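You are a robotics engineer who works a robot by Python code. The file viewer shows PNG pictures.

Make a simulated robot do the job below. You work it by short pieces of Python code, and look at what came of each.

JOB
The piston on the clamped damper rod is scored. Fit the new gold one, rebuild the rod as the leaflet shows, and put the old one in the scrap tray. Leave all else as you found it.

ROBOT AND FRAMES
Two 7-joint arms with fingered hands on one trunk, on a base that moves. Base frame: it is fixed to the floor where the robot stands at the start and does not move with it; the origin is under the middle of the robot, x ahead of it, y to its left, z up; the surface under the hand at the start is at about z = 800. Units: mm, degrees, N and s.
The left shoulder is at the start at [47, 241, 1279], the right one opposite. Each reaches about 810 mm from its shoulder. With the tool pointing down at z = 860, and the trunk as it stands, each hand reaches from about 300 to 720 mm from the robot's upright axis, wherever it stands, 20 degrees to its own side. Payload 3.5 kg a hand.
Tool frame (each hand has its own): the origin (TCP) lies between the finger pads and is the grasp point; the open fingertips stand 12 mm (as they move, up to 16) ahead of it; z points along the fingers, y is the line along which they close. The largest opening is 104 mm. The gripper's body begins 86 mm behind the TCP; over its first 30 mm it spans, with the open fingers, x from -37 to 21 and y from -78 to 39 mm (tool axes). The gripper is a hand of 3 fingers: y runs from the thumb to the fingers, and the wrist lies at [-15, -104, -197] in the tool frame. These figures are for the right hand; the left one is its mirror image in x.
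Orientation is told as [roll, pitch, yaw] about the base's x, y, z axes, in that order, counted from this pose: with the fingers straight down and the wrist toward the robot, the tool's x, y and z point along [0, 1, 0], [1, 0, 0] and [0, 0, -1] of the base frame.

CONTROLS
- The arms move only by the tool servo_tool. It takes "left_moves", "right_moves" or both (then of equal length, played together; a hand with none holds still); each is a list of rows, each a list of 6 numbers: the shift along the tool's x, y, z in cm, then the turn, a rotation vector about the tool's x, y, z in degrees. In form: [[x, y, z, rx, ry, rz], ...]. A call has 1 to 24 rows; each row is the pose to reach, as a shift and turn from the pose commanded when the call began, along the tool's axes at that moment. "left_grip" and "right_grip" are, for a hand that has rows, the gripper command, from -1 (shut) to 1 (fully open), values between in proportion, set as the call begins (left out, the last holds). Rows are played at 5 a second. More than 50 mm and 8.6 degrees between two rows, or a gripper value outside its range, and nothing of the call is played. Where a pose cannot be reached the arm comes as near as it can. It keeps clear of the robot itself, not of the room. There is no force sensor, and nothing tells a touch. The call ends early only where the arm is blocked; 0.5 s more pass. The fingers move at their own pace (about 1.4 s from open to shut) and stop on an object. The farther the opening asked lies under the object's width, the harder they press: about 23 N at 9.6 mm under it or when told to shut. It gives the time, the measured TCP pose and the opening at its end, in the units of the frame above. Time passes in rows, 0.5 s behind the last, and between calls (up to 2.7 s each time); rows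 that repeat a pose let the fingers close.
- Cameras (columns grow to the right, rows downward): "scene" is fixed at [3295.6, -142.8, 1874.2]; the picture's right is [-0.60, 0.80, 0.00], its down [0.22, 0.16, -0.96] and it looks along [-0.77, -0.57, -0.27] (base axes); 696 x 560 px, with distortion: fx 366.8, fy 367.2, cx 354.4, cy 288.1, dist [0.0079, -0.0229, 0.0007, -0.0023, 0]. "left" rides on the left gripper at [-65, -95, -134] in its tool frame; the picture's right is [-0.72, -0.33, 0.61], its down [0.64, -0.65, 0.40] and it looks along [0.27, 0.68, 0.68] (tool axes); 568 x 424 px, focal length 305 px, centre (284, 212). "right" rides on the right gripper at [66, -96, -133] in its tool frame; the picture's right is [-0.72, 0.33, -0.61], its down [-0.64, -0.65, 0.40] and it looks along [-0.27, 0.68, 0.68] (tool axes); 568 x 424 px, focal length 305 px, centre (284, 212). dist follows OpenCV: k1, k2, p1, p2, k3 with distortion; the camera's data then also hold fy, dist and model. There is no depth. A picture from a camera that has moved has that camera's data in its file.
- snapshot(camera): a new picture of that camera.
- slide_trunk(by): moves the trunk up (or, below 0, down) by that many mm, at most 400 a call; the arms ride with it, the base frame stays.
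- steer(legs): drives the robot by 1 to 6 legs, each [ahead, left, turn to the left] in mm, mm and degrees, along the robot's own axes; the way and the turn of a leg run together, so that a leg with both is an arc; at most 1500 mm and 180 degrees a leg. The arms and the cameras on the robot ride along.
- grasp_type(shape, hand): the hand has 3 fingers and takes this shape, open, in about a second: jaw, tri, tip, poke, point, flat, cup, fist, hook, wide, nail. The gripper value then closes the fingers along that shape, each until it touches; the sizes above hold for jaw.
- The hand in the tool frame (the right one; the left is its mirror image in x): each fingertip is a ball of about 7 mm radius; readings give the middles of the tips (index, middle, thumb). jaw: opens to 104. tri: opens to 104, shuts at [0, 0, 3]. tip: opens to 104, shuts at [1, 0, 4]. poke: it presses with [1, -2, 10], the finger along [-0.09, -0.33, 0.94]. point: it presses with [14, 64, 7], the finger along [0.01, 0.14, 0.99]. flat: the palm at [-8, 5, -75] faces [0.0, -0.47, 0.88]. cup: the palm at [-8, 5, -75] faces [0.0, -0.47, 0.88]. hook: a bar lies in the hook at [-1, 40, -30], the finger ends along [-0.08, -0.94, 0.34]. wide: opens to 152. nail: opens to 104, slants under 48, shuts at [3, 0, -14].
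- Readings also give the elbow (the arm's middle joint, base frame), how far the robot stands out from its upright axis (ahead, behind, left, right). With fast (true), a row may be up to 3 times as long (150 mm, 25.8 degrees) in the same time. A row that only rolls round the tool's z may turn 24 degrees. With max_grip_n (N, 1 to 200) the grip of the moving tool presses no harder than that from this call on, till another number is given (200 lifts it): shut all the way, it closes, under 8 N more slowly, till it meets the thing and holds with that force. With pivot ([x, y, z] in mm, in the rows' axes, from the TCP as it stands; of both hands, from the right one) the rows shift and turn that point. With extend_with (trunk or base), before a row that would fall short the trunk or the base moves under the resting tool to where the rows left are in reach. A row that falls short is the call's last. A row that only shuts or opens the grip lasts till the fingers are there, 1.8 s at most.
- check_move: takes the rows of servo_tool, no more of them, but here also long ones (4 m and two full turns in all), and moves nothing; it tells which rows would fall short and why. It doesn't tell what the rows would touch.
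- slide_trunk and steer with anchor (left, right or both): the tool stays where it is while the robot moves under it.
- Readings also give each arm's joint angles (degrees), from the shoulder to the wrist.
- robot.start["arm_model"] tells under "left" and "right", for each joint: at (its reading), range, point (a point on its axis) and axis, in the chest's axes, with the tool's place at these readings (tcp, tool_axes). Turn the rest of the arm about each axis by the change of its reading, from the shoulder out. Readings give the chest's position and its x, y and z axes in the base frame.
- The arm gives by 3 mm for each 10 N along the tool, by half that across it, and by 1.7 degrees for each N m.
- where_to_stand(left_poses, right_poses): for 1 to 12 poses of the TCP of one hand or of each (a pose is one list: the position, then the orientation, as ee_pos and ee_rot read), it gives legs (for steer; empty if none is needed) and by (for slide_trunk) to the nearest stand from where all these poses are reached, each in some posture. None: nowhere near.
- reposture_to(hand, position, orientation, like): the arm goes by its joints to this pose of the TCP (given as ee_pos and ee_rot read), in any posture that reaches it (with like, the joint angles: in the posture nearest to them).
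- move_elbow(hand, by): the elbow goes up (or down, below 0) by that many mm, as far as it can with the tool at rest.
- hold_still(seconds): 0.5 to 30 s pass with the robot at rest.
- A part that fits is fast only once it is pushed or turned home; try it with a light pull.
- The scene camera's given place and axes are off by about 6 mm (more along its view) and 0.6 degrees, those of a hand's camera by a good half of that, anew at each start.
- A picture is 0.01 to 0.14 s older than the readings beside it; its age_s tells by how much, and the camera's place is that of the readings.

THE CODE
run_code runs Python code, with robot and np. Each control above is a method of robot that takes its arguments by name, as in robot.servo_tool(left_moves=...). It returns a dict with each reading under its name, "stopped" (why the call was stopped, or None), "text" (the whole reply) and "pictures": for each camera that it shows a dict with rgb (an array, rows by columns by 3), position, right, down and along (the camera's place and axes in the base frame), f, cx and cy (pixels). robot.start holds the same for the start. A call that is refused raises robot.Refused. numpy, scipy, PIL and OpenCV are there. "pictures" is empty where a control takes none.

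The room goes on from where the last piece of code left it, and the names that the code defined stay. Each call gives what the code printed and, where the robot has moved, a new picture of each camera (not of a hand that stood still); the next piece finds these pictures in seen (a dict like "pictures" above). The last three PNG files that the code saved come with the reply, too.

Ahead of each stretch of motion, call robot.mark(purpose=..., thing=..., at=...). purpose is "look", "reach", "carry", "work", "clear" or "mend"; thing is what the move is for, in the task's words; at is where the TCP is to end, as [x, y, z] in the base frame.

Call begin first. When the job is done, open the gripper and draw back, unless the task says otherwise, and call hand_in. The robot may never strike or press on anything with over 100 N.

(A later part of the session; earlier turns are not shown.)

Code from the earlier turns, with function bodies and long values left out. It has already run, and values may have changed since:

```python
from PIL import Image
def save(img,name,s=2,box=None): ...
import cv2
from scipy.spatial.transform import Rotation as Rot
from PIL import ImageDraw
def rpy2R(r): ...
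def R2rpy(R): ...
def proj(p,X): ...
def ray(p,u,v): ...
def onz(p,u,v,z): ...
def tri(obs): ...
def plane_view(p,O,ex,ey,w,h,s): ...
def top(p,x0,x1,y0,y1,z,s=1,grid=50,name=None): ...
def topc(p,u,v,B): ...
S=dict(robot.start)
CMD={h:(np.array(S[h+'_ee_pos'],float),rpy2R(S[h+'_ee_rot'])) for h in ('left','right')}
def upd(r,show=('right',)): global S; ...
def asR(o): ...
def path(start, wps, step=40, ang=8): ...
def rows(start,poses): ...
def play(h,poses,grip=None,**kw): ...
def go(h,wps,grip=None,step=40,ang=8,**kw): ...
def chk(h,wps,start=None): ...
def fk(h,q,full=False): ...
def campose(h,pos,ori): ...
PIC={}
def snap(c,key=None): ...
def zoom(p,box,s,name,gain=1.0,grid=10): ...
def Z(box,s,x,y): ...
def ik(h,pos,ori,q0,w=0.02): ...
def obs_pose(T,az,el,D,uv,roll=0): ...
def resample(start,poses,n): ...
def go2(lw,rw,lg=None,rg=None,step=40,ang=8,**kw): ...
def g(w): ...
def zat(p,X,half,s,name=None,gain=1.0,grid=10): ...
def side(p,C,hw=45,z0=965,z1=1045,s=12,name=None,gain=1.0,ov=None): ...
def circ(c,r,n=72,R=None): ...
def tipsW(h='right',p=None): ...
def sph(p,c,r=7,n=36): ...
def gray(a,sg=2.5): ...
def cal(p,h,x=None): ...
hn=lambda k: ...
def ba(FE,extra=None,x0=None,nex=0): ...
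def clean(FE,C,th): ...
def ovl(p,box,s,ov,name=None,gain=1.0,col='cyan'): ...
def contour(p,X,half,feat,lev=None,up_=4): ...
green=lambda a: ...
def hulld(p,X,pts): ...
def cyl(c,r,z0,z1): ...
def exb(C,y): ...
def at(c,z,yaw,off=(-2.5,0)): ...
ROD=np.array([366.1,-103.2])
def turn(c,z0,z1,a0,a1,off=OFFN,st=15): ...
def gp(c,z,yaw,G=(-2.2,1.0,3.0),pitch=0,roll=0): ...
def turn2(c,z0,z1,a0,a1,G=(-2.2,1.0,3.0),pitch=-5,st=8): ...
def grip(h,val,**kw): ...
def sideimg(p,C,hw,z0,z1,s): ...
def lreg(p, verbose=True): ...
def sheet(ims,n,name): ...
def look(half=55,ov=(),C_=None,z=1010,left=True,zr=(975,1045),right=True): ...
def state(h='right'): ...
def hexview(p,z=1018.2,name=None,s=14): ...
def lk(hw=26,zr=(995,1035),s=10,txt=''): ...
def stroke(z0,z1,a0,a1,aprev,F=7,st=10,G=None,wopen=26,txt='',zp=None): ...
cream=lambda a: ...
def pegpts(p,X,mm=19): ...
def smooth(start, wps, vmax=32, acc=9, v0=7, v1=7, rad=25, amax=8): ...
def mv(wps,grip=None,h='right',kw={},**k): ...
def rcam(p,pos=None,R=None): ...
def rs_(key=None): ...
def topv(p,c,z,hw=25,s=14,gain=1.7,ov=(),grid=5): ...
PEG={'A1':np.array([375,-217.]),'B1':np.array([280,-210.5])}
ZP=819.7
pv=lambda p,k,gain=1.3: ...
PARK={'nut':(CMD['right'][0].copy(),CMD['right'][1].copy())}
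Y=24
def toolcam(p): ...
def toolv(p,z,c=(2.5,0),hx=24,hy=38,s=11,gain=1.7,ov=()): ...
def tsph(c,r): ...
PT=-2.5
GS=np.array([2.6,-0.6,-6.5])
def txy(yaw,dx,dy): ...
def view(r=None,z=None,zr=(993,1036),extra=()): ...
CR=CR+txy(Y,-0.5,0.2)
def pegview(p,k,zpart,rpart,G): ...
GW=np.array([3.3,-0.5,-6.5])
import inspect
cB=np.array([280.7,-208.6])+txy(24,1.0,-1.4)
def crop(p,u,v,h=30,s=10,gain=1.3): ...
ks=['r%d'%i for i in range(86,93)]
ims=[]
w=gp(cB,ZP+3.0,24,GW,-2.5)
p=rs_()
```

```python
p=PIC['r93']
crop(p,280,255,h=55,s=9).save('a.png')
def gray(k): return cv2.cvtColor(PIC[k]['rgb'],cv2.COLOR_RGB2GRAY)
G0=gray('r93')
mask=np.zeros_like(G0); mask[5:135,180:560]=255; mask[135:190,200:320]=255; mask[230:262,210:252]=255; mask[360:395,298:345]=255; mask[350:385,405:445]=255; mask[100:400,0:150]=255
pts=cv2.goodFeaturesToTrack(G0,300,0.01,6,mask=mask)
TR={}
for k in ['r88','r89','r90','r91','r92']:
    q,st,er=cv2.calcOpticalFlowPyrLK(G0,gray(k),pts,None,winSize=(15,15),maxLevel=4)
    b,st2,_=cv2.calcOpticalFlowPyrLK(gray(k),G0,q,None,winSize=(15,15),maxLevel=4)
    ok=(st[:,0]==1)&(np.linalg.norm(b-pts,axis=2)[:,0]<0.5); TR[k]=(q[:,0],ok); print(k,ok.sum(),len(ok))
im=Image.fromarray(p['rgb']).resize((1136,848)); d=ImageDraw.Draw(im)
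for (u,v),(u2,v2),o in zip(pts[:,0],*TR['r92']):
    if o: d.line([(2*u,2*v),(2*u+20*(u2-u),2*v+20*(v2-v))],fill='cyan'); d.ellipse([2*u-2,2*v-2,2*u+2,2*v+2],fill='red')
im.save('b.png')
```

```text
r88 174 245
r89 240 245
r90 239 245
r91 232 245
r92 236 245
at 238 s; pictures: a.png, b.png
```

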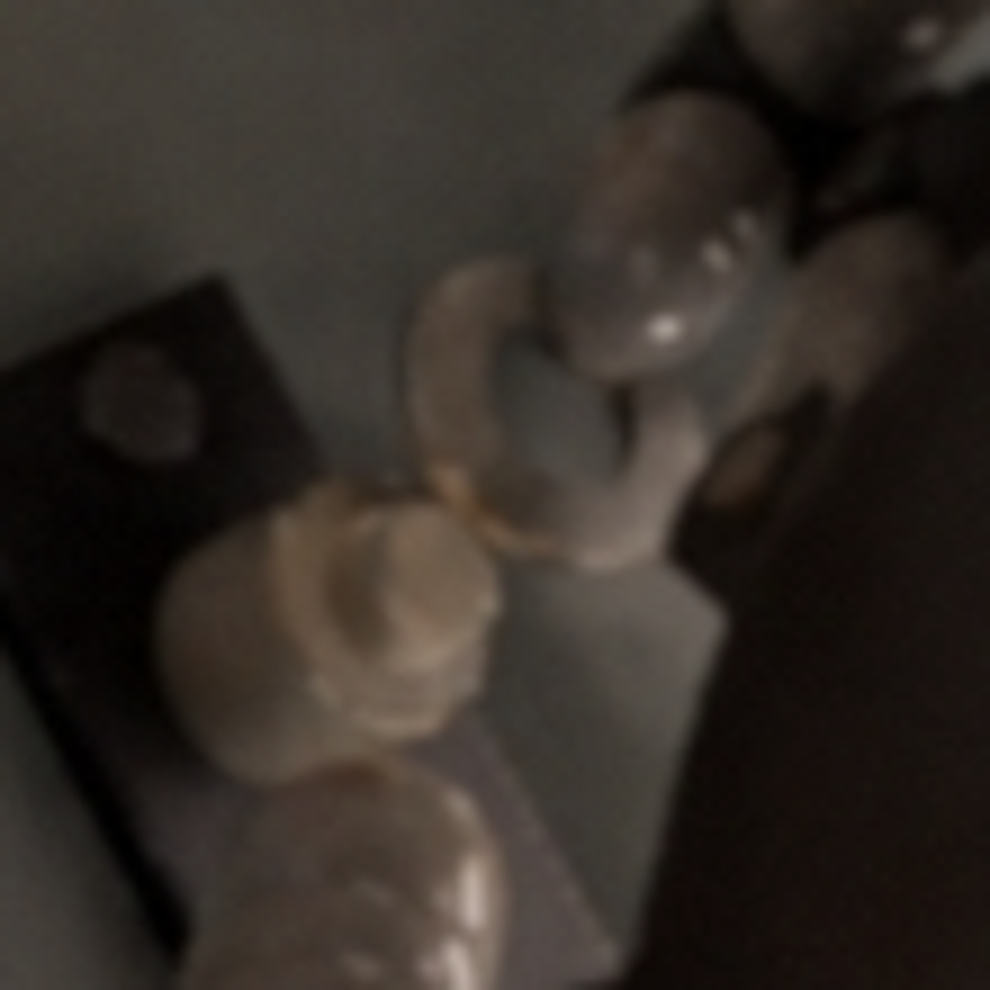

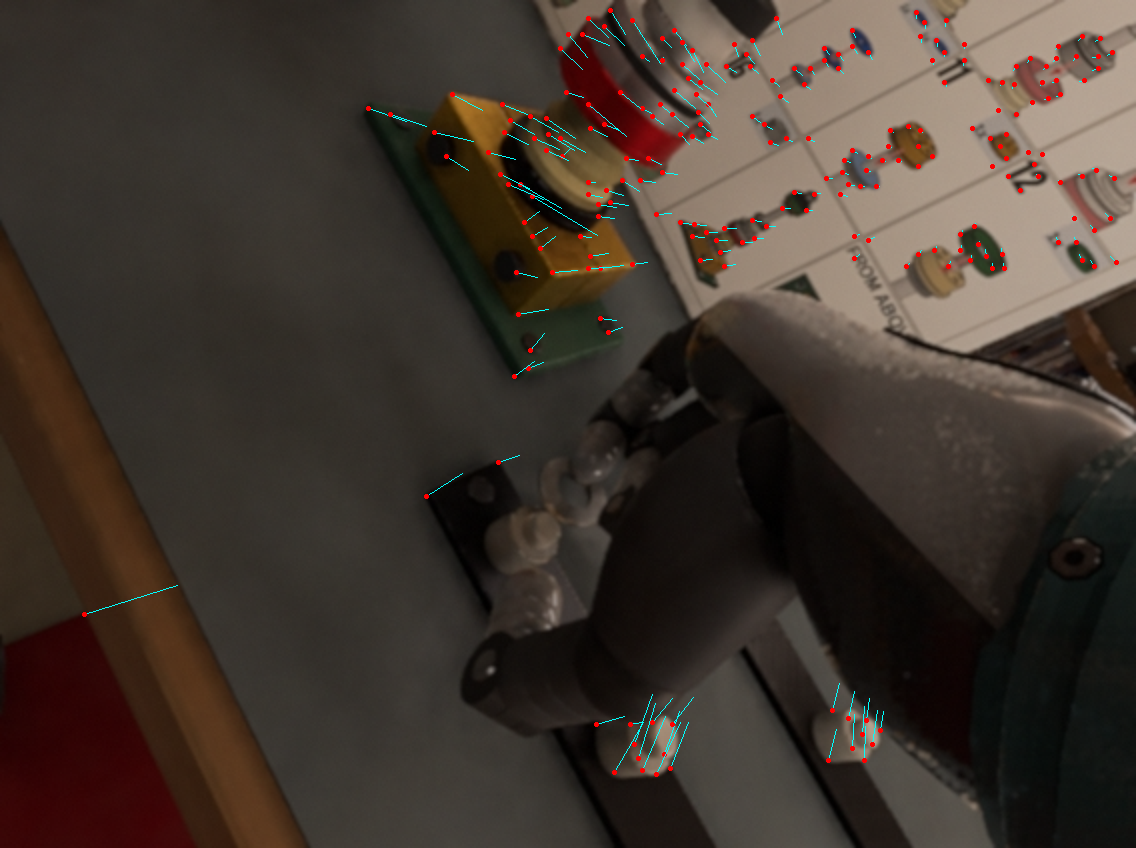

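```python
from scipy.optimize import least_squares
ks=['r88','r89','r90','r91','r92']
P0=rcam(PIC['r93']); uv=pts[:,0]
D=((uv[:,0]-284)/P0['f'])[:,None]*P0['right']+((uv[:,1]-212)/P0['f'])[:,None]*P0['down']+P0['along']
# depth priors
a=np.array([570,167,800.]);b=np.array([452,-243,800.]); e=(b-a)/np.linalg.norm(b-a); n0=np.array([-e[1],e[0],0]); 
if n0[0]<0: n0=-n0
up=np.array([0,0,1.])*np.cos(np.radians(20))+n0*np.sin(np.radians(20)); nn=np.cross(e,up)
X=np.zeros((len(uv),3)); use=np.zeros(len(uv),bool)
for i,(u,v) in enumerate(uv):
    d=D[i]; o=P0['position']
    if u>385 and v<140: X[i]=o+d*((a-o)@nn)/(d@nn); use[i]=True
    elif v>340 and u>290: X[i]=o+d*(816-o[2])/d[2]; use[i]=True
    elif 225<v<262 and 205<u<255: X[i]=o+d*(806-o[2])/d[2]; use[i]=True
    elif 152<v<192 and 250<u<320: X[i]=o+d*(806-o[2])/d[2]; use[i]=True
    elif 40<v<70 and 180<u<205: X[i]=o+d*(806-o[2])/d[2]; use[i]=True
    elif 280<u<360 and v<72: 
        t=((ROD-o[:2])@d[:2])/(d[:2]@d[:2]); X[i]=o+d*t*0.93; use[i]=True
print(use.sum())
p0,R0=PIC['r93']['cmd']
for k in ks:
    q,ok=TR[k]; m=ok&use; pc,Rc=PIC[k]['cmd']
    def f(x):
        c=rcam(PIC[k],pc+x[:3],Rot.from_rotvec(np.radians(x[3:])).as_matrix()@Rc); return (proj(c,X[m])[0]-q[m]).ravel()
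    s=least_squares(f,np.zeros(6),loss='soft_l1',f_scale=0.2); print(k,m.sum(),'true-cmd (rel. r93)',np.round(s.x,2),np.round(np.median(np.abs(s.fun)),2))
```

```text
178
r88 131 true-cmd (rel. r93) [-2.92  0.11  0.55  0.11  0.47  0.11] 0.29
r89 175 true-cmd (rel. r93) [-2.69  0.5   2.02  0.12  0.07  0.06] 0.12
r90 174 true-cmd (rel. r93) [-2.68  0.33  2.17  0.15  0.1   0.1 ] 0.12
r91 169 true-cmd (rel. r93) [-1.76 -0.16  1.91  0.11  0.07  0.07] 0.15
r92 173 true-cmd (rel. r93) [-1.75 -0.04 -0.64  0.06  0.09  0.04] 0.03
at 238 s; pictures: none, as the robot has not moved
```

```python
pl=snap('left','lB1')
u,zz=proj(pl,np.array([[*PEG['B1'],ZP],[*PEG['A1'],ZP],[*PEG['B2'],ZP],[*PEG['A2'],ZP]])); print(u,zz)
Image.fromarray(pl['rgb']).resize((1136,848),Image.LANCZOS).save('b.png')
crop(pl,int(u[0,0]),int(u[0,1]),h=40,s=12).save('a.png')
```

```text
[[800.5698771  213.33357155]
 [606.34102776 252.60987361]
 [767.47642073 164.36756634]
 [605.23155086 211.11908778]] [194.23581 271.33999 232.22287 309.34098]
at 238 s; pictures: b.png, a.png
```

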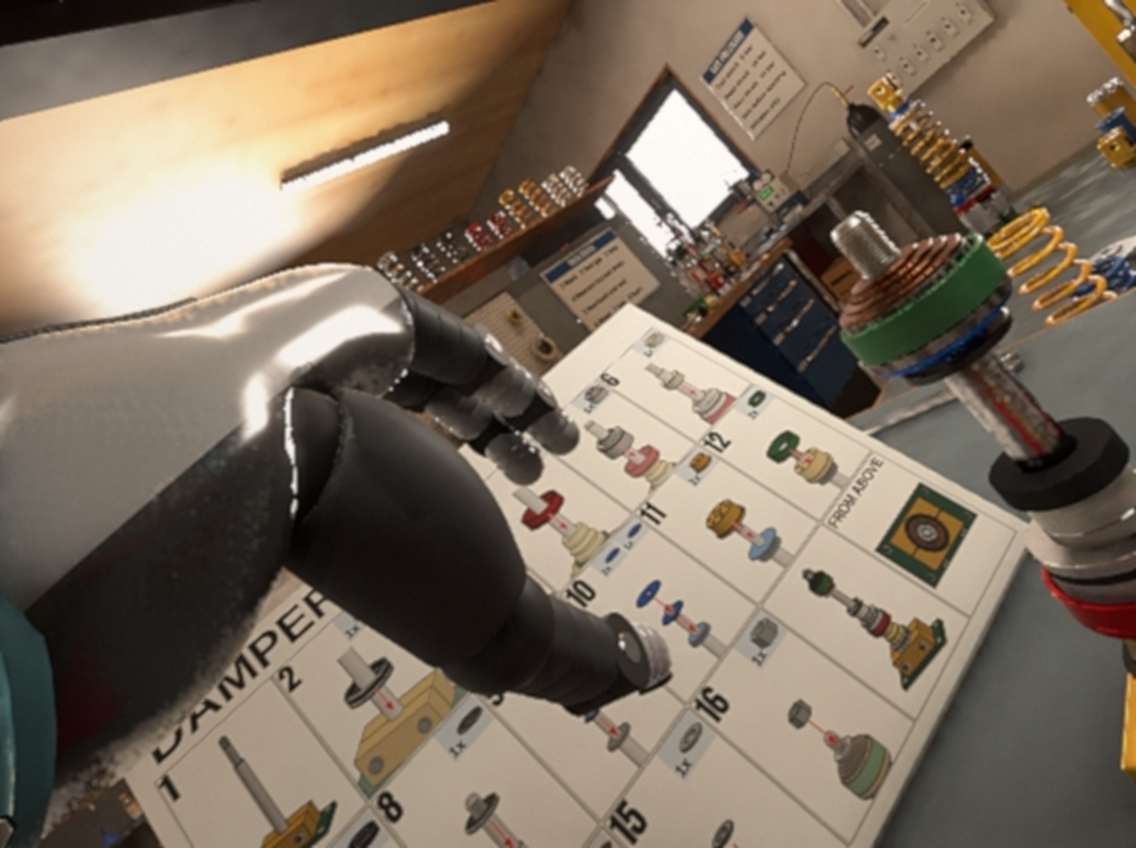

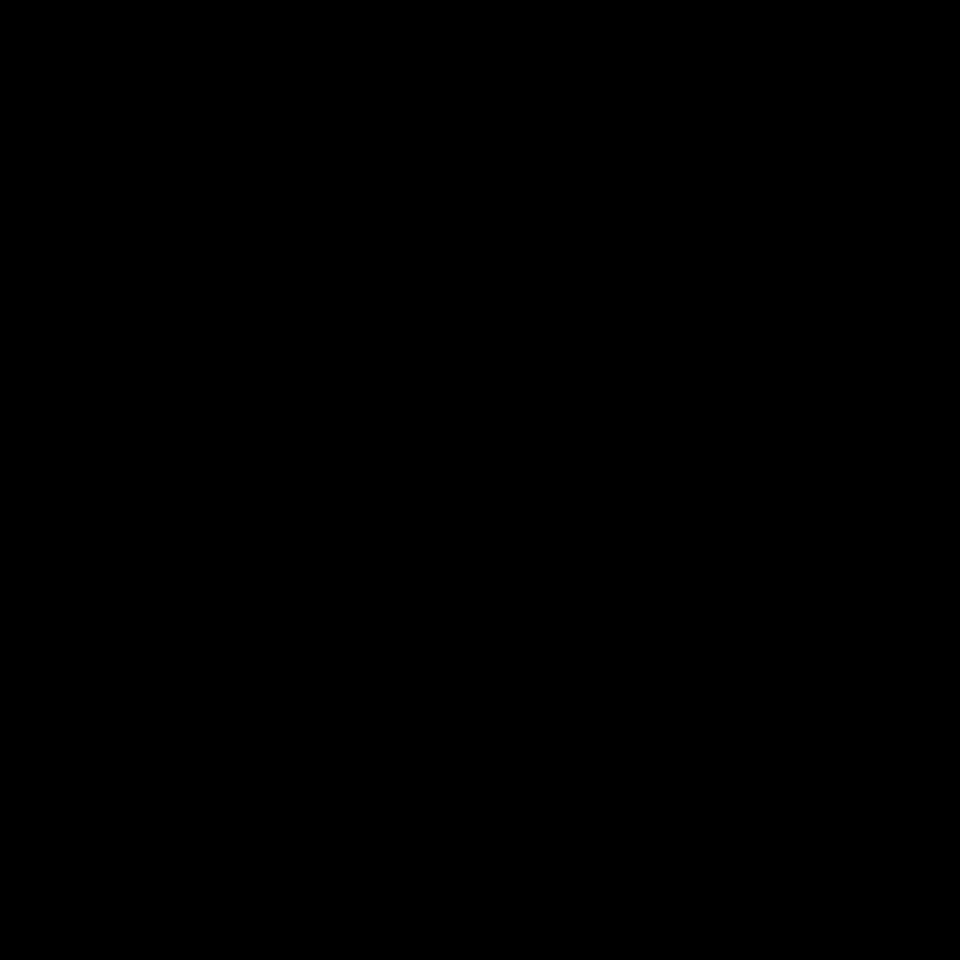

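```python
c1=cB+txy(24,2.0,-16.3)
robot.mark(purpose='mend',thing='washer',at=list(gp(c1,ZP+3,24,GW,-2.5)[0]))
r=go('right',[(*gp(cB,ZP+7.0,24,GW,-2.5),2.5),(*gp(c1,ZP+7.0,24,GW,-2.5),5)])
p=rs_()
def pv2(p,c=(2.5,0),z=-8.4,ov=(),name='a.png',uv=(275,262)):
    a=crop(p,uv[0],uv[1],h=40,s=9); b=toolv(p,z,c=c,hx=26,hy=28,s=13,ov=ov,gain=1.5); sheet([a,b],2,name)
pv2(p,(2,8)); print(S['right_fingertips'],S['right_gripper_width'])
```

```text
right t 240.2 stop None pos [269.4, -221.7, 820.1] rot [-1.1, -5.1, 48.1] w 34.6 q [17.1, 56.9, -78.9, 97.8, -15.5, -11.1, 56.6]
   err [-0.5 -1.2 -0.2] [ 0.6 -2.8 24. ]
pic r94
[[0.9, 23.8, -12.9], [-8.6, -3.5, -47.0], [1.6, -25.2, -15.0]] 34.6
at 240 s; pictures: scene, right, a.png
```

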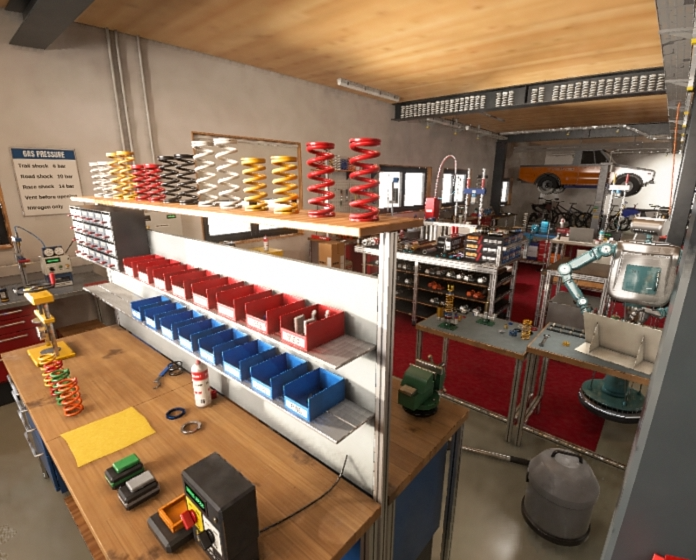

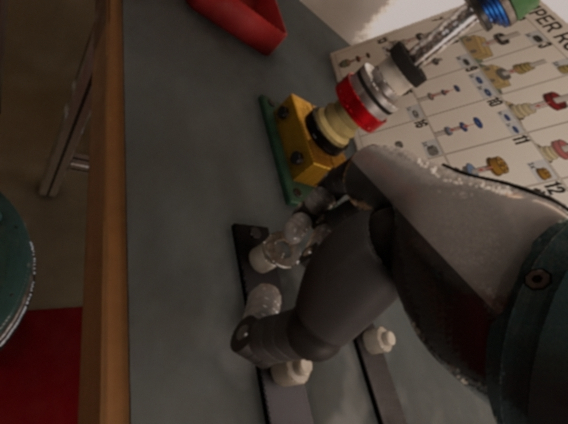

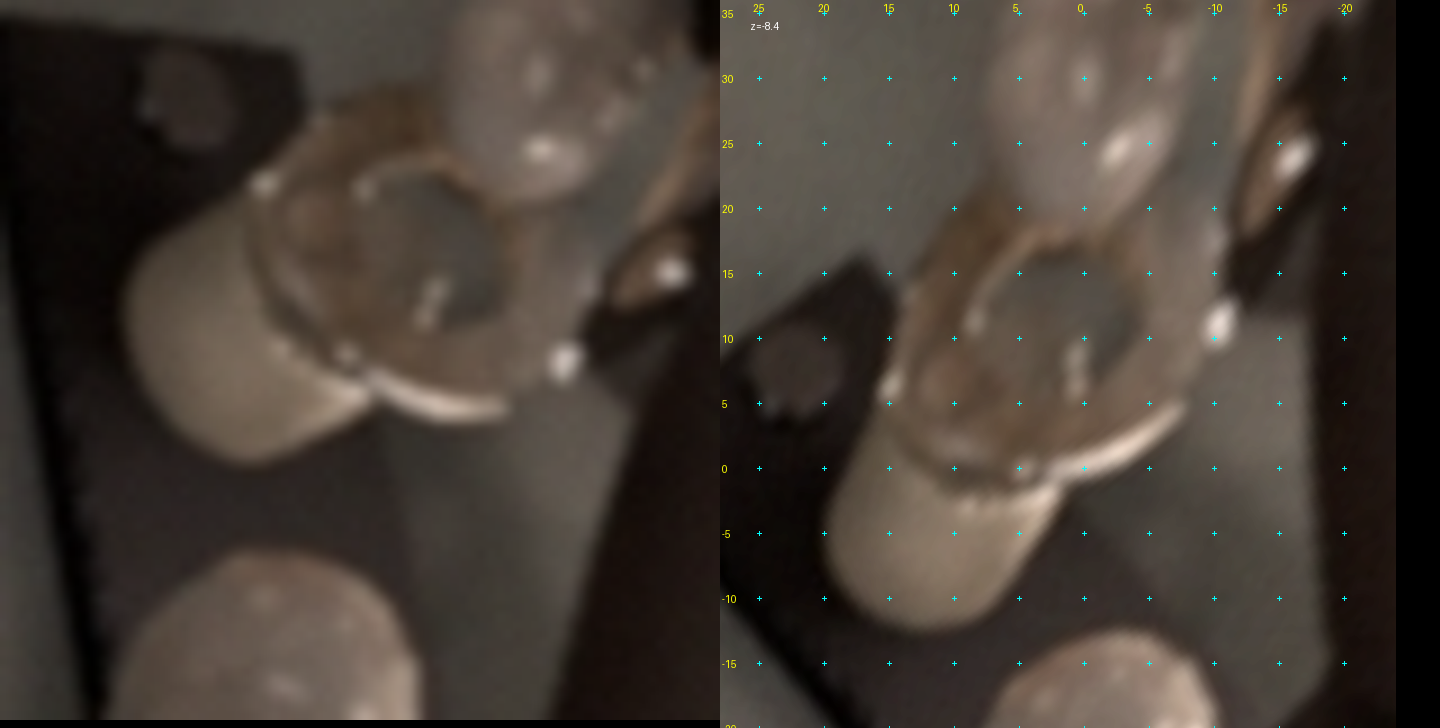

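```python
import types,re
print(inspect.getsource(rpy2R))
clob={'a','b','e','n0','up','nn','X','use','D','P0','G0','mask','pts','uv','p0','R0','q','f','s','d','o','t','im','ks','TR','gray','crop','ims','u','v','zz','pl','w','c1','cB','pv2','m','ok','pc','Rc','st','er','st2','i','k','n','p','r','u2','v2'}
import dis
def gl(code):
    s_=set(i_.argval for i_ in dis.get_instructions(code) if i_.opname=='LOAD_GLOBAL')
    for c_ in code.co_consts:
        if isinstance(c_,types.CodeType): s_|=gl(c_)
    return s_
for n_,f_ in list(globals().items()):
    if isinstance(f_,types.FunctionType) and f_.__globals__ is globals():
        x_=gl(f_.__code__)&clob
        if x_: print(n_,x_)
```

```text
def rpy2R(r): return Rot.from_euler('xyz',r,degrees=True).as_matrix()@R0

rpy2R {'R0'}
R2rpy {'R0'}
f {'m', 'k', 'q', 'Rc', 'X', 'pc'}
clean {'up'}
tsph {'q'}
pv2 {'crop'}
at 240 s; pictures: none, as the robot has not moved
```

```python
R0=np.array([[0.,1,0],[1,0,0],[0,0,-1]])
print(R2rpy(CMD['right'][1]), CMD['right'][0], S['right_ee_pos'],S['right_ee_rot'])
def fitpeg(k,c,free=False):
    p=rcam(PIC[k]); return topv(p,c,ZP,22,14,1.3,ov=[circ([*c,ZP],9,36),circ([*c,ZP+5],4.9,24),circ([*c,806],9,36)])
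sheet([fitpeg(k,PEG['B1']) for k in ['r88','r93','r94']],3,'a.png')
```

```text
[-1.02012565 -4.78334863 48.0648093 ] [ 269.86401205 -220.53154031  820.32390667] [269.4, -221.7, 820.1] [-1.1, -5.1, 48.1]
at 240 s; pictures: a.png
```

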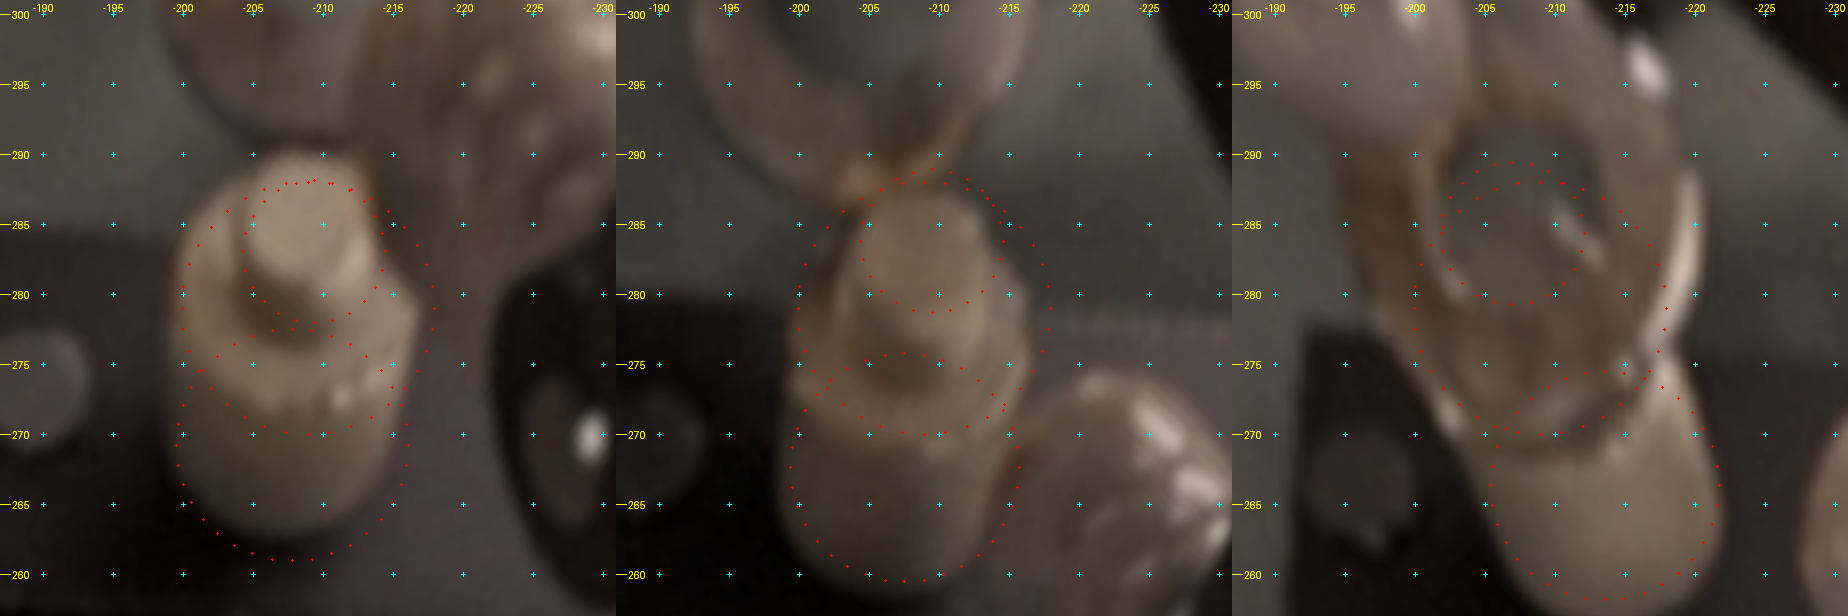

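```python
def dmove(d,step=2.0,h='right',**k):
    p_,R_=CMD[h]; d=np.array(d,float); n=max(1,int(np.ceil(np.linalg.norm(d)/step)))
    return play(h,[(p_+d*(i+1)/n,R_) for i in range(n)],**k)
r=dmove([0,0,-3],1.5)
p=rs_(); print(S['right_fingertips'],S['right_gripper_width'])
sheet([crop(p,275,262,h=34,s=9),topv(p,PEG['B1']+[3,0],ZP,22,14,1.3)],2,'a.png')
```

```text
right t 241.0 stop None pos [269.8, -221.7, 816.0] rot [-1.1, -5.1, 48.1] w 35.3 q [16.6, 56.3, -78.4, 96.8, -15.9, -10.5, 56.6]
   err [-0.1 -1.2 -1.3] [ 0.2 -0.3  0. ]
pic r95
[[1.8, 24.0, -13.6], [-8.6, -3.5, -47.0], [1.6, -25.2, -15.0]] 35.3
at 241 s; pictures: scene, right, a.png
```

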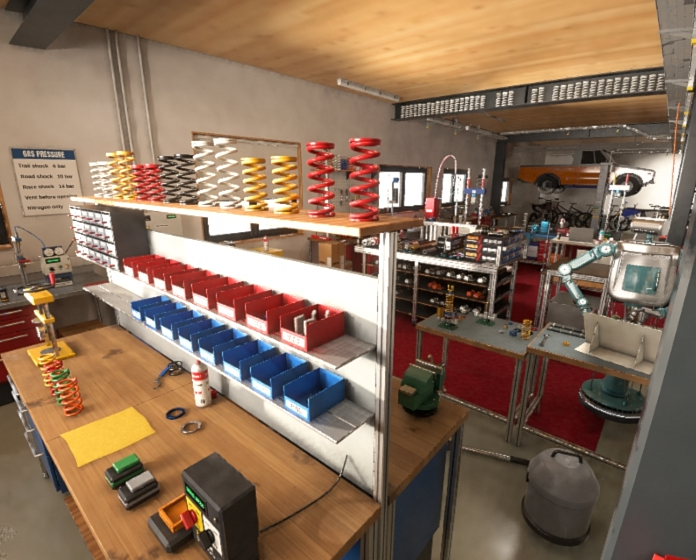

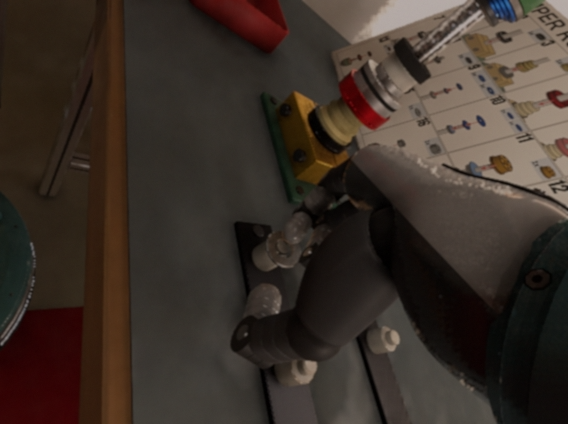

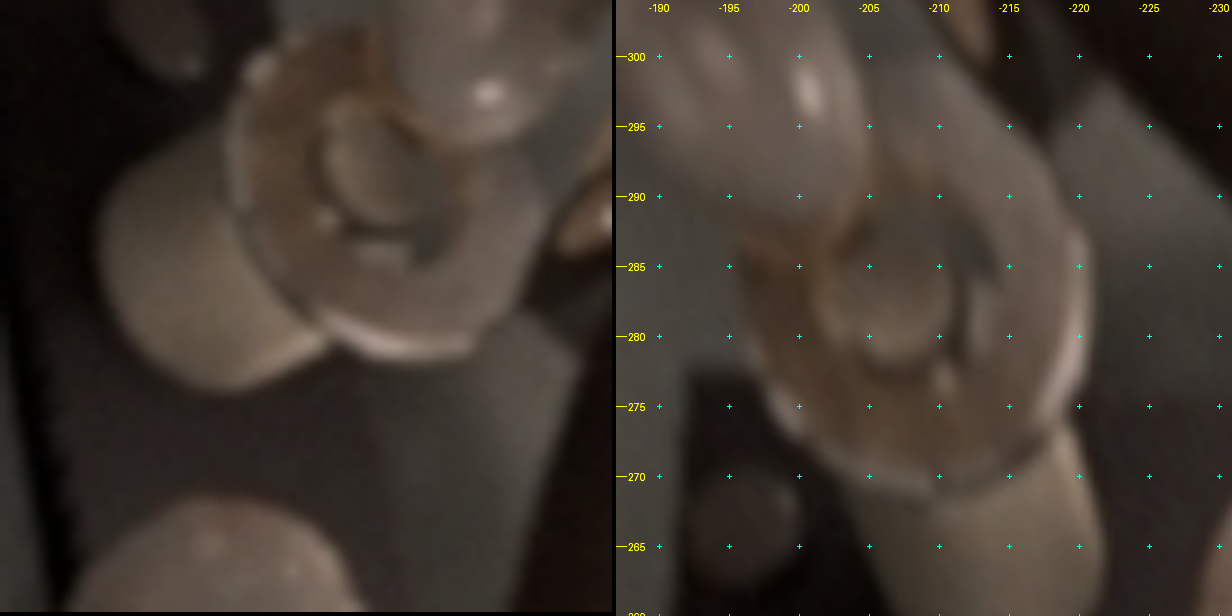

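```python
ey=np.r_[txy(48,0,1),0]
p_,R_=CMD['right']
r=play('right',[(p_+[0,0,-1.5],R_)]+[(p_+[0,0,-1.5]+ey*s_,R_) for s_ in (1.5,3.5,6,8.5,11)])
p=rs_(); print(S['right_fingertips'],S['right_gripper_width'])
sheet([crop(p,268,268,h=40,s=8),topv(p,PEG['B1']+[3,0],ZP,22,14,1.3)],2,'a.png')
```

```text
right t 242.6 stop None pos [277.7, -213.1, 813.7] rot [-1.1, -5.1, 48.1] w 34.8 q [18.5, 54.6, -80.0, 95.8, -14.5, -11.4, 56.1]
   err [ 0.5 -0.7 -2.1] [ 0.2 -0.3  0. ]
pic r96
[[1.8, 24.0, -13.6], [-8.6, -3.5, -47.0], [1.6, -25.2, -15.0]] 34.8
at 243 s; pictures: scene, right, a.png
```

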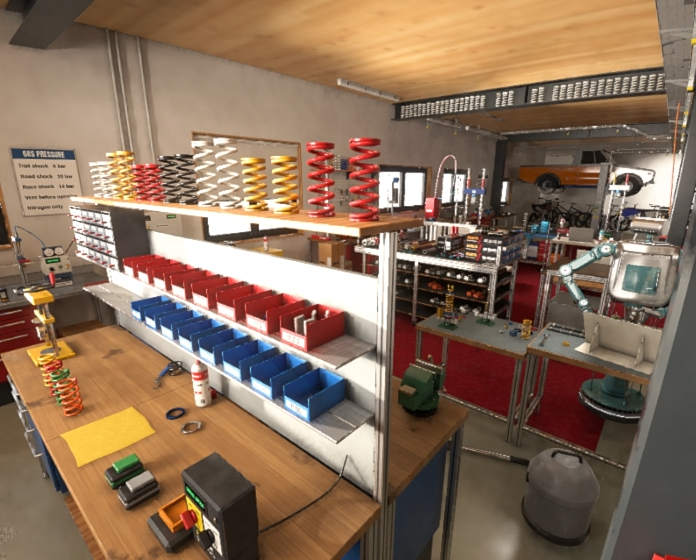

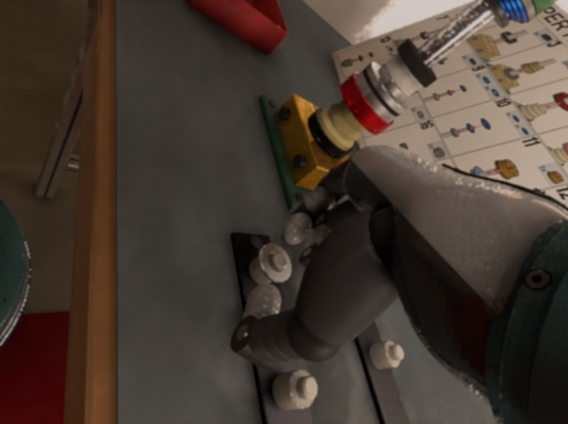

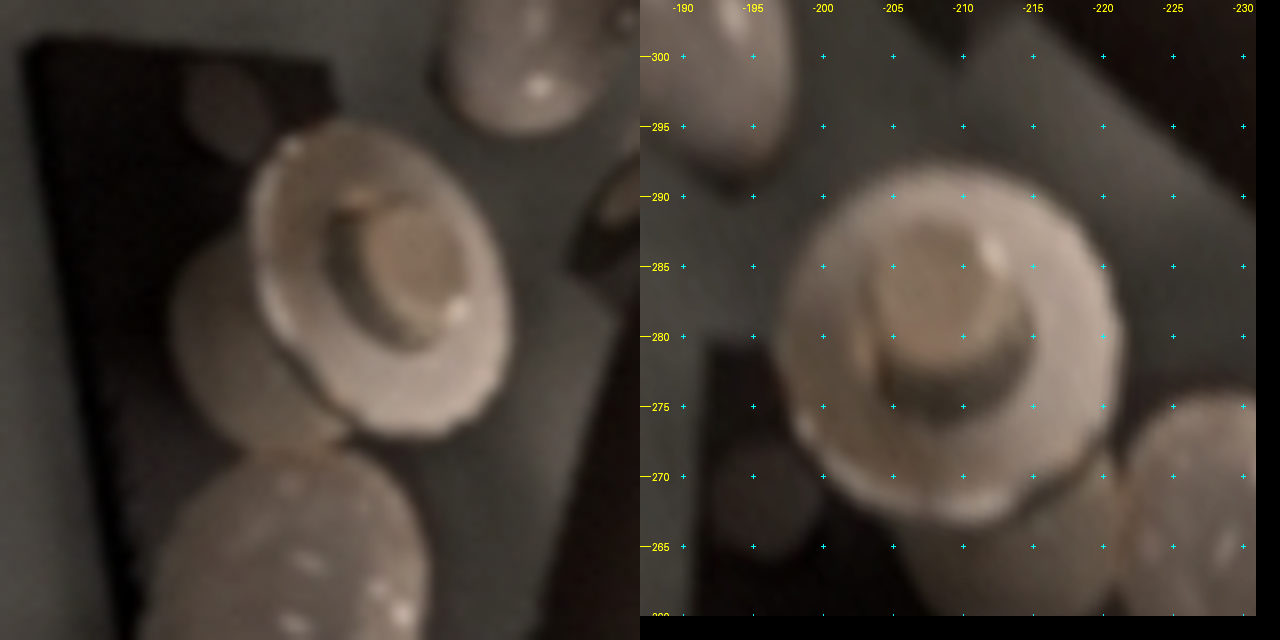

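```python
PARK['washer']=dict(c=np.array([279.0,-208.9]),note='r96 seated; hole 12.3')
RL=7
tgt=gp(CR,1010,Y,GS,PT,RL)
robot.mark(purpose='reach',thing='copper shims',at=list(gp(CR,998.3,Y,GS,PT,RL)[0]))
p_,R_=CMD['right']
wps=[(p_+[0,0,25],R_),gp([285,-205],965,36,GS,PT,3),gp([335,-145],1046,Y,GS,PT,RL),gp(CR,1044,Y,GS,PT,RL),tgt]
poses=smooth(CMD['right'],wps,vmax=36,acc=9,v0=6,v1=5,rad=30); print(len(poses))
print(chk('right',poses) if len(poses)<=24 else 'long')
```

```text
13
every row is in reach
right fingertips at the last pose, as now bent (base frame): [[389.0, -93.0, 1017.0], [369.0, -119.0, 1048.0], [344.0, -113.0, 1016.0]]
{'stopped': None, 'text': 'every row is in reach\nright fingertips at the last pose, as now bent (base frame): [[389.0, -93.0, 1017.0], [369.0, -119.0, 1048.0], [344.0, -113.0, 1016.0]]', 'every row is in reach': '', 'right fingertips at the last pose, as now bent (base frame)': [[389.0, -93.0, 1017.0], [369.0, -119.0, 1048.0], [344.0, -113.0, 1016.0]], 'pictures': {}}
at 243 s; pictures: scene
```

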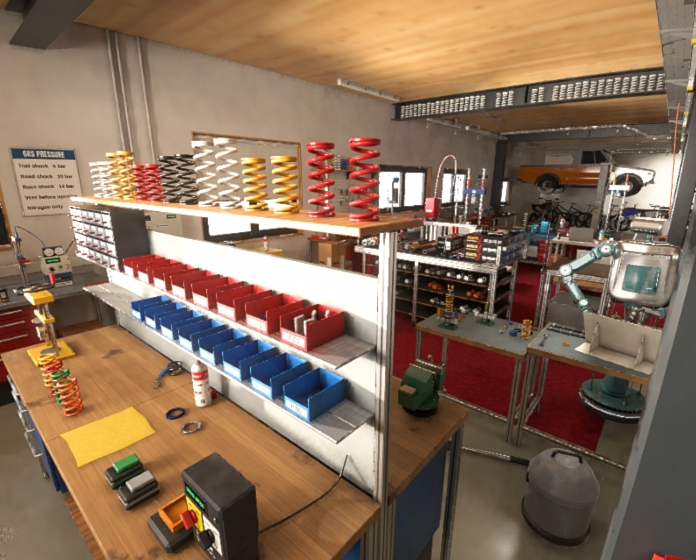

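```python
r=play('right',poses,grip=g(39))
pr,pl=view(20,-6.5+11.6,zr=(975,1036))
```

```text
right t 245.6 stop None pos [367.6, -102.9, 1002.2] rot [6.9, -2.5, 24.1] w 39.4 q [46.6, 48.0, -82.5, 123.9, 19.4, -57.4, 64.5]
   err [-0.8 -0.9 -1.1] [-0.1 -0.   0.1]
pic r97
   w 39.4 [[2.5, 26.0, -13.5], [-8.6, -3.5, -47.0], [1.6, -26.3, -14.6]]
at 246 s; pictures: scene, right, w1.png
```

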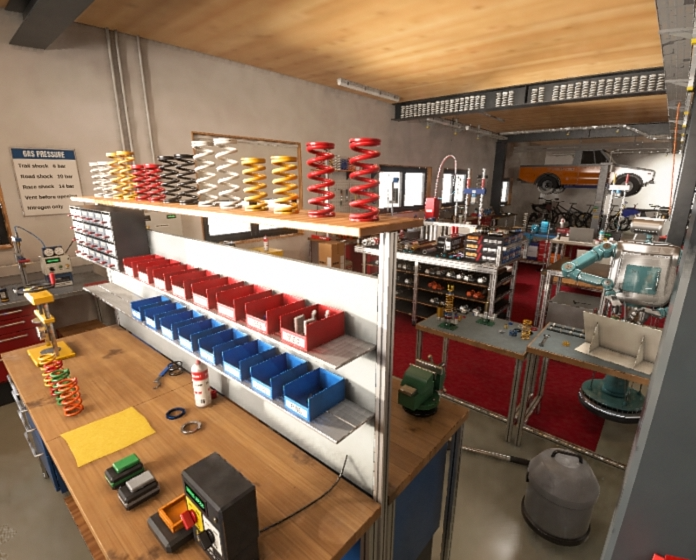

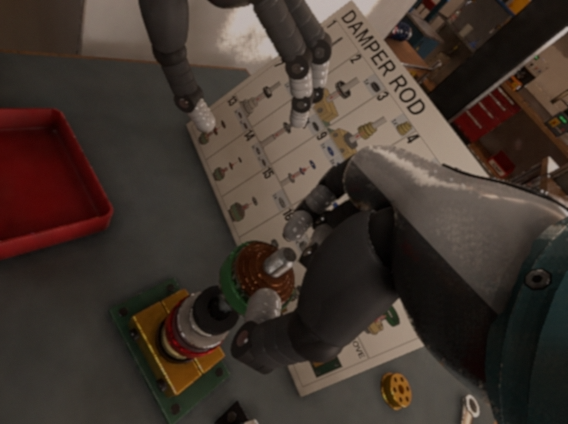

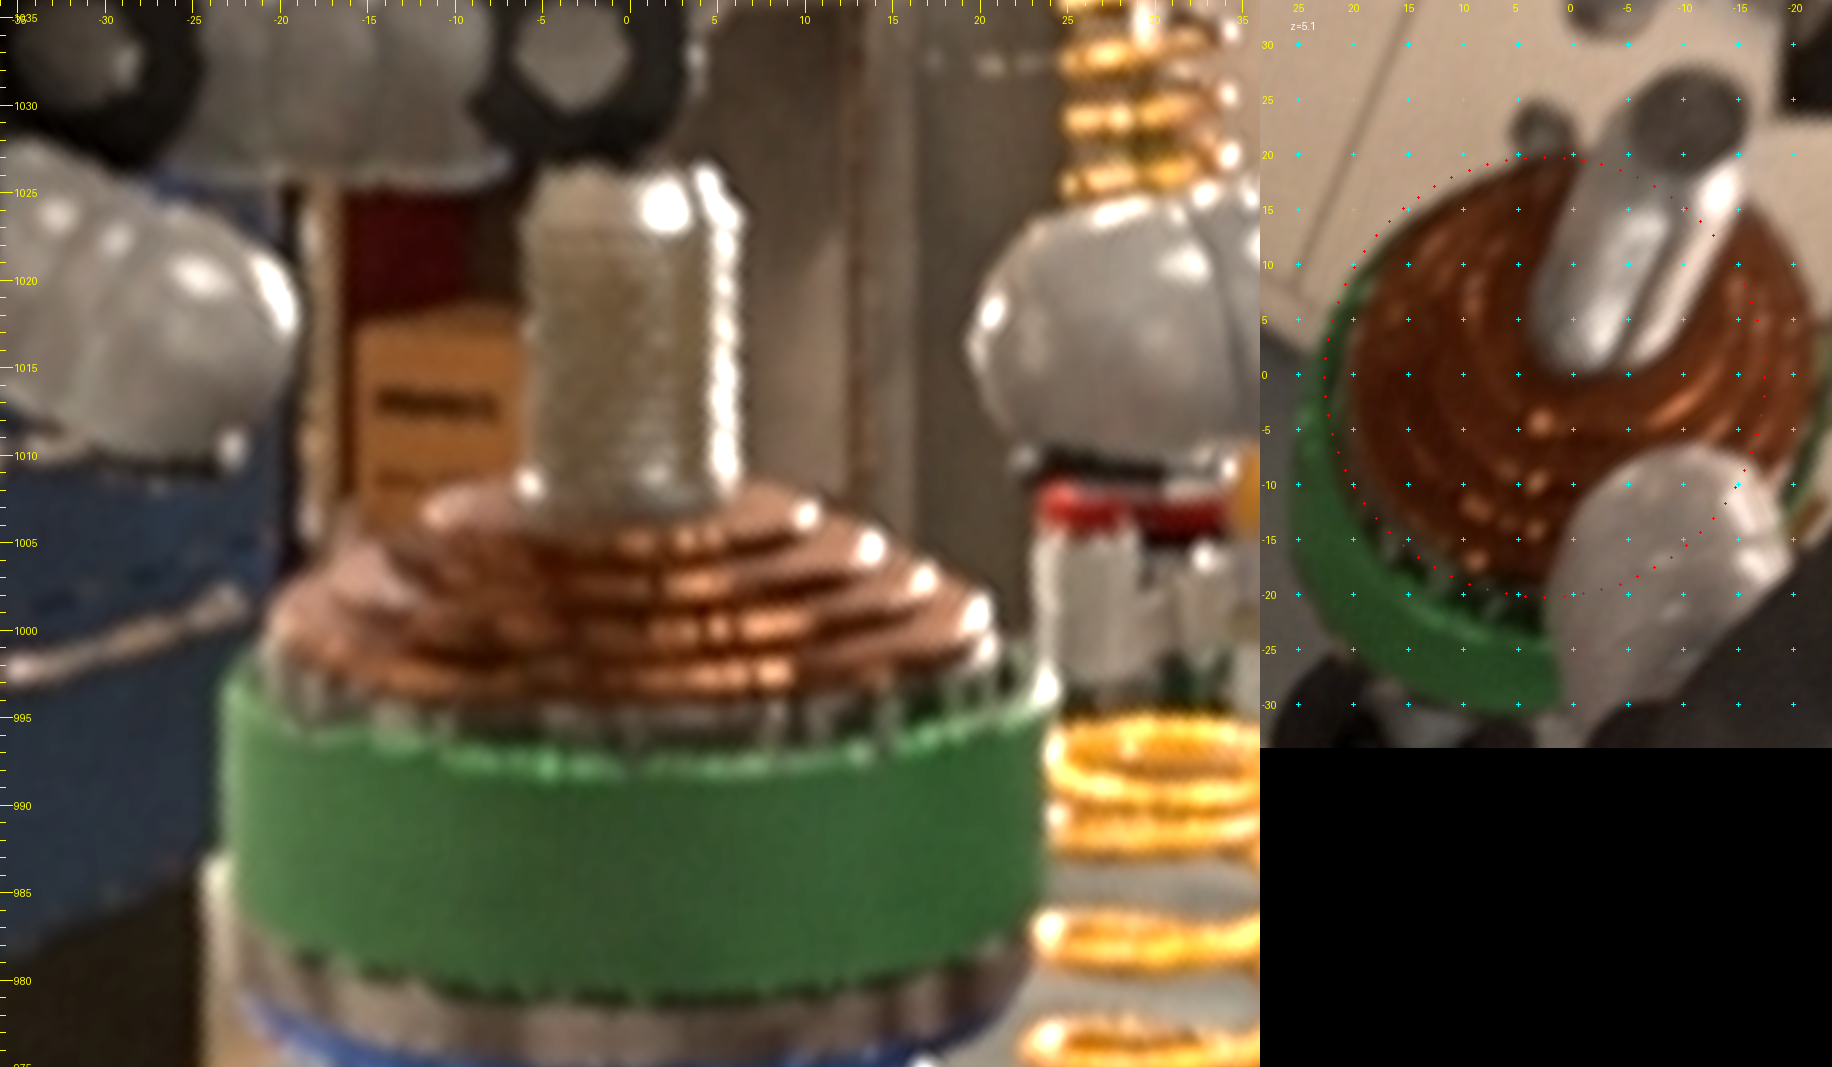

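```python
def t1():
    a=crop(pr,290,250,h=50,s=9,gain=1.8)
    b=side(pl,ROD,60,1000,1085,9,None,gain=1.5)
    sheet([a,b],2,'a.png')
t1()
```

```text
at 246 s; pictures: none, as the robot has not moved
```

View a.png

```text
The path a.png is not an absolute path, it should start with `/`. Maybe you meant /a.png?
```

```python
def t1():
    a=crop(pr,290,250,h=50,s=8,gain=1.8)
    b=side(pl,ROD,55,1000,1085,9,None,gain=1.5)
    im=Image.new('RGB',(a.width+b.width,800)); im.paste(a,(0,0)); im.paste(b,(a.width,0)); im.save('a.png')
t1()
```

```text
at 246 s; pictures: a.png
```

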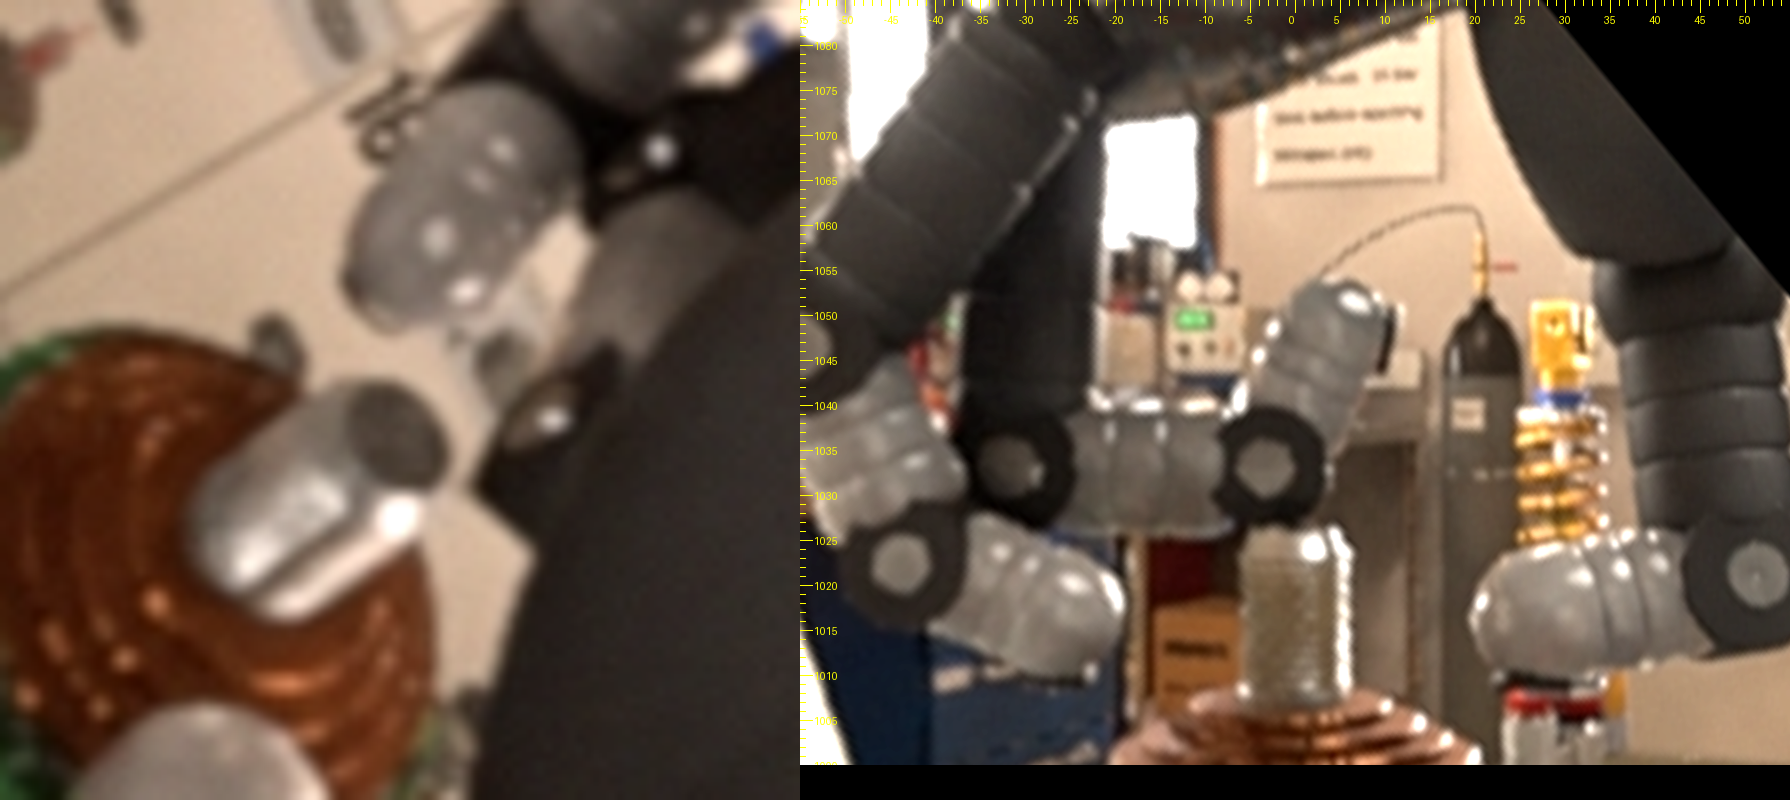

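```python
def rayR(p,u,v):
    d=(u-p['cx'])/p['f']*p['right']+(v-p['cy'])/p['f']*p['down']+p['along']; return p['position'],d/np.linalg.norm(d)
def raySide(p,x,z,C=None):
    C=ROD if C is None else C
    d=np.array([C[0],C[1],0])-p['position']; d[2]=0; d/=np.linalg.norm(d); ex=np.array([d[1],-d[0],0])
    X=np.array([C[0],C[1],z])+ex*x; v=X-p['position']; return p['position'],v/np.linalg.norm(v)
def meet(*rays):
    A=sum(np.eye(3)-np.outer(d,d) for o,d in rays); b=sum((np.eye(3)-np.outer(d,d))@o for o,d in rays); X=np.linalg.solve(A,b)
    return X,[round(float(np.linalg.norm(np.cross(X-o,d))),2) for o,d in rays]
def inT(X): return CMD['right'][1].T@(np.asarray(X)-CMD['right'][0])
def t1():
    K,e=meet(rayR(pr,240+540/8-.5,200+412/8-.5),raySide(pl,-3.2,1033.3)); print('knuckle',K,e,inT(K))
    T,e=meet(rayR(pr,240+394/8-.5,200+435/8-.5),raySide(pl,0,1026.3)); print('rod top',T,e,inT(T))
    print('gap along tool x (level)',(T-K)[:2]@txy(24,1,0),(T-K)[:2]@txy(24,0,1))
t1()
```

```text
knuckle [ 370.96820607 -105.9476017  1033.38553204] [0.4, 0.4] [ -0.90390253   2.04828864 -30.39732968]
rod top [ 365.5582924  -101.26709927 1026.63217757] [0.26, 0.26] [  4.71799482  -1.2818668  -23.042984  ]
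gap along tool x (level) 6.476261856594117 -3.038470210237047
at 246 s; pictures: none, as the robot has not moved
```

```python
RL=8
CS=CR+txy(24,-0.7,0)
r=mv([gp(CS,1007,Y,GS,PT,RL),gp(CS,999.2,Y,GS,PT,RL)],vmax=5,acc=2,v0=3,v1=2,rad=3)
pr,pl=view(20,-7.5,zr=(985,1030))
```

```text
right t 246.5 stop None pos [367.2, -103.9, 991.4] rot [7.8, -2.4, 24.1] w 39.4 q [45.5, 48.2, -82.5, 122.0, 19.2, -54.7, 64.4]
   err [-1.5 -1.3 -1. ] [-0.2  0.   0.1]
pic r98
   w 39.4 [[2.5, 26.0, -13.5], [-8.6, -3.5, -47.0], [1.6, -26.3, -14.6]]
at 247 s; pictures: scene, right, w2.png
```

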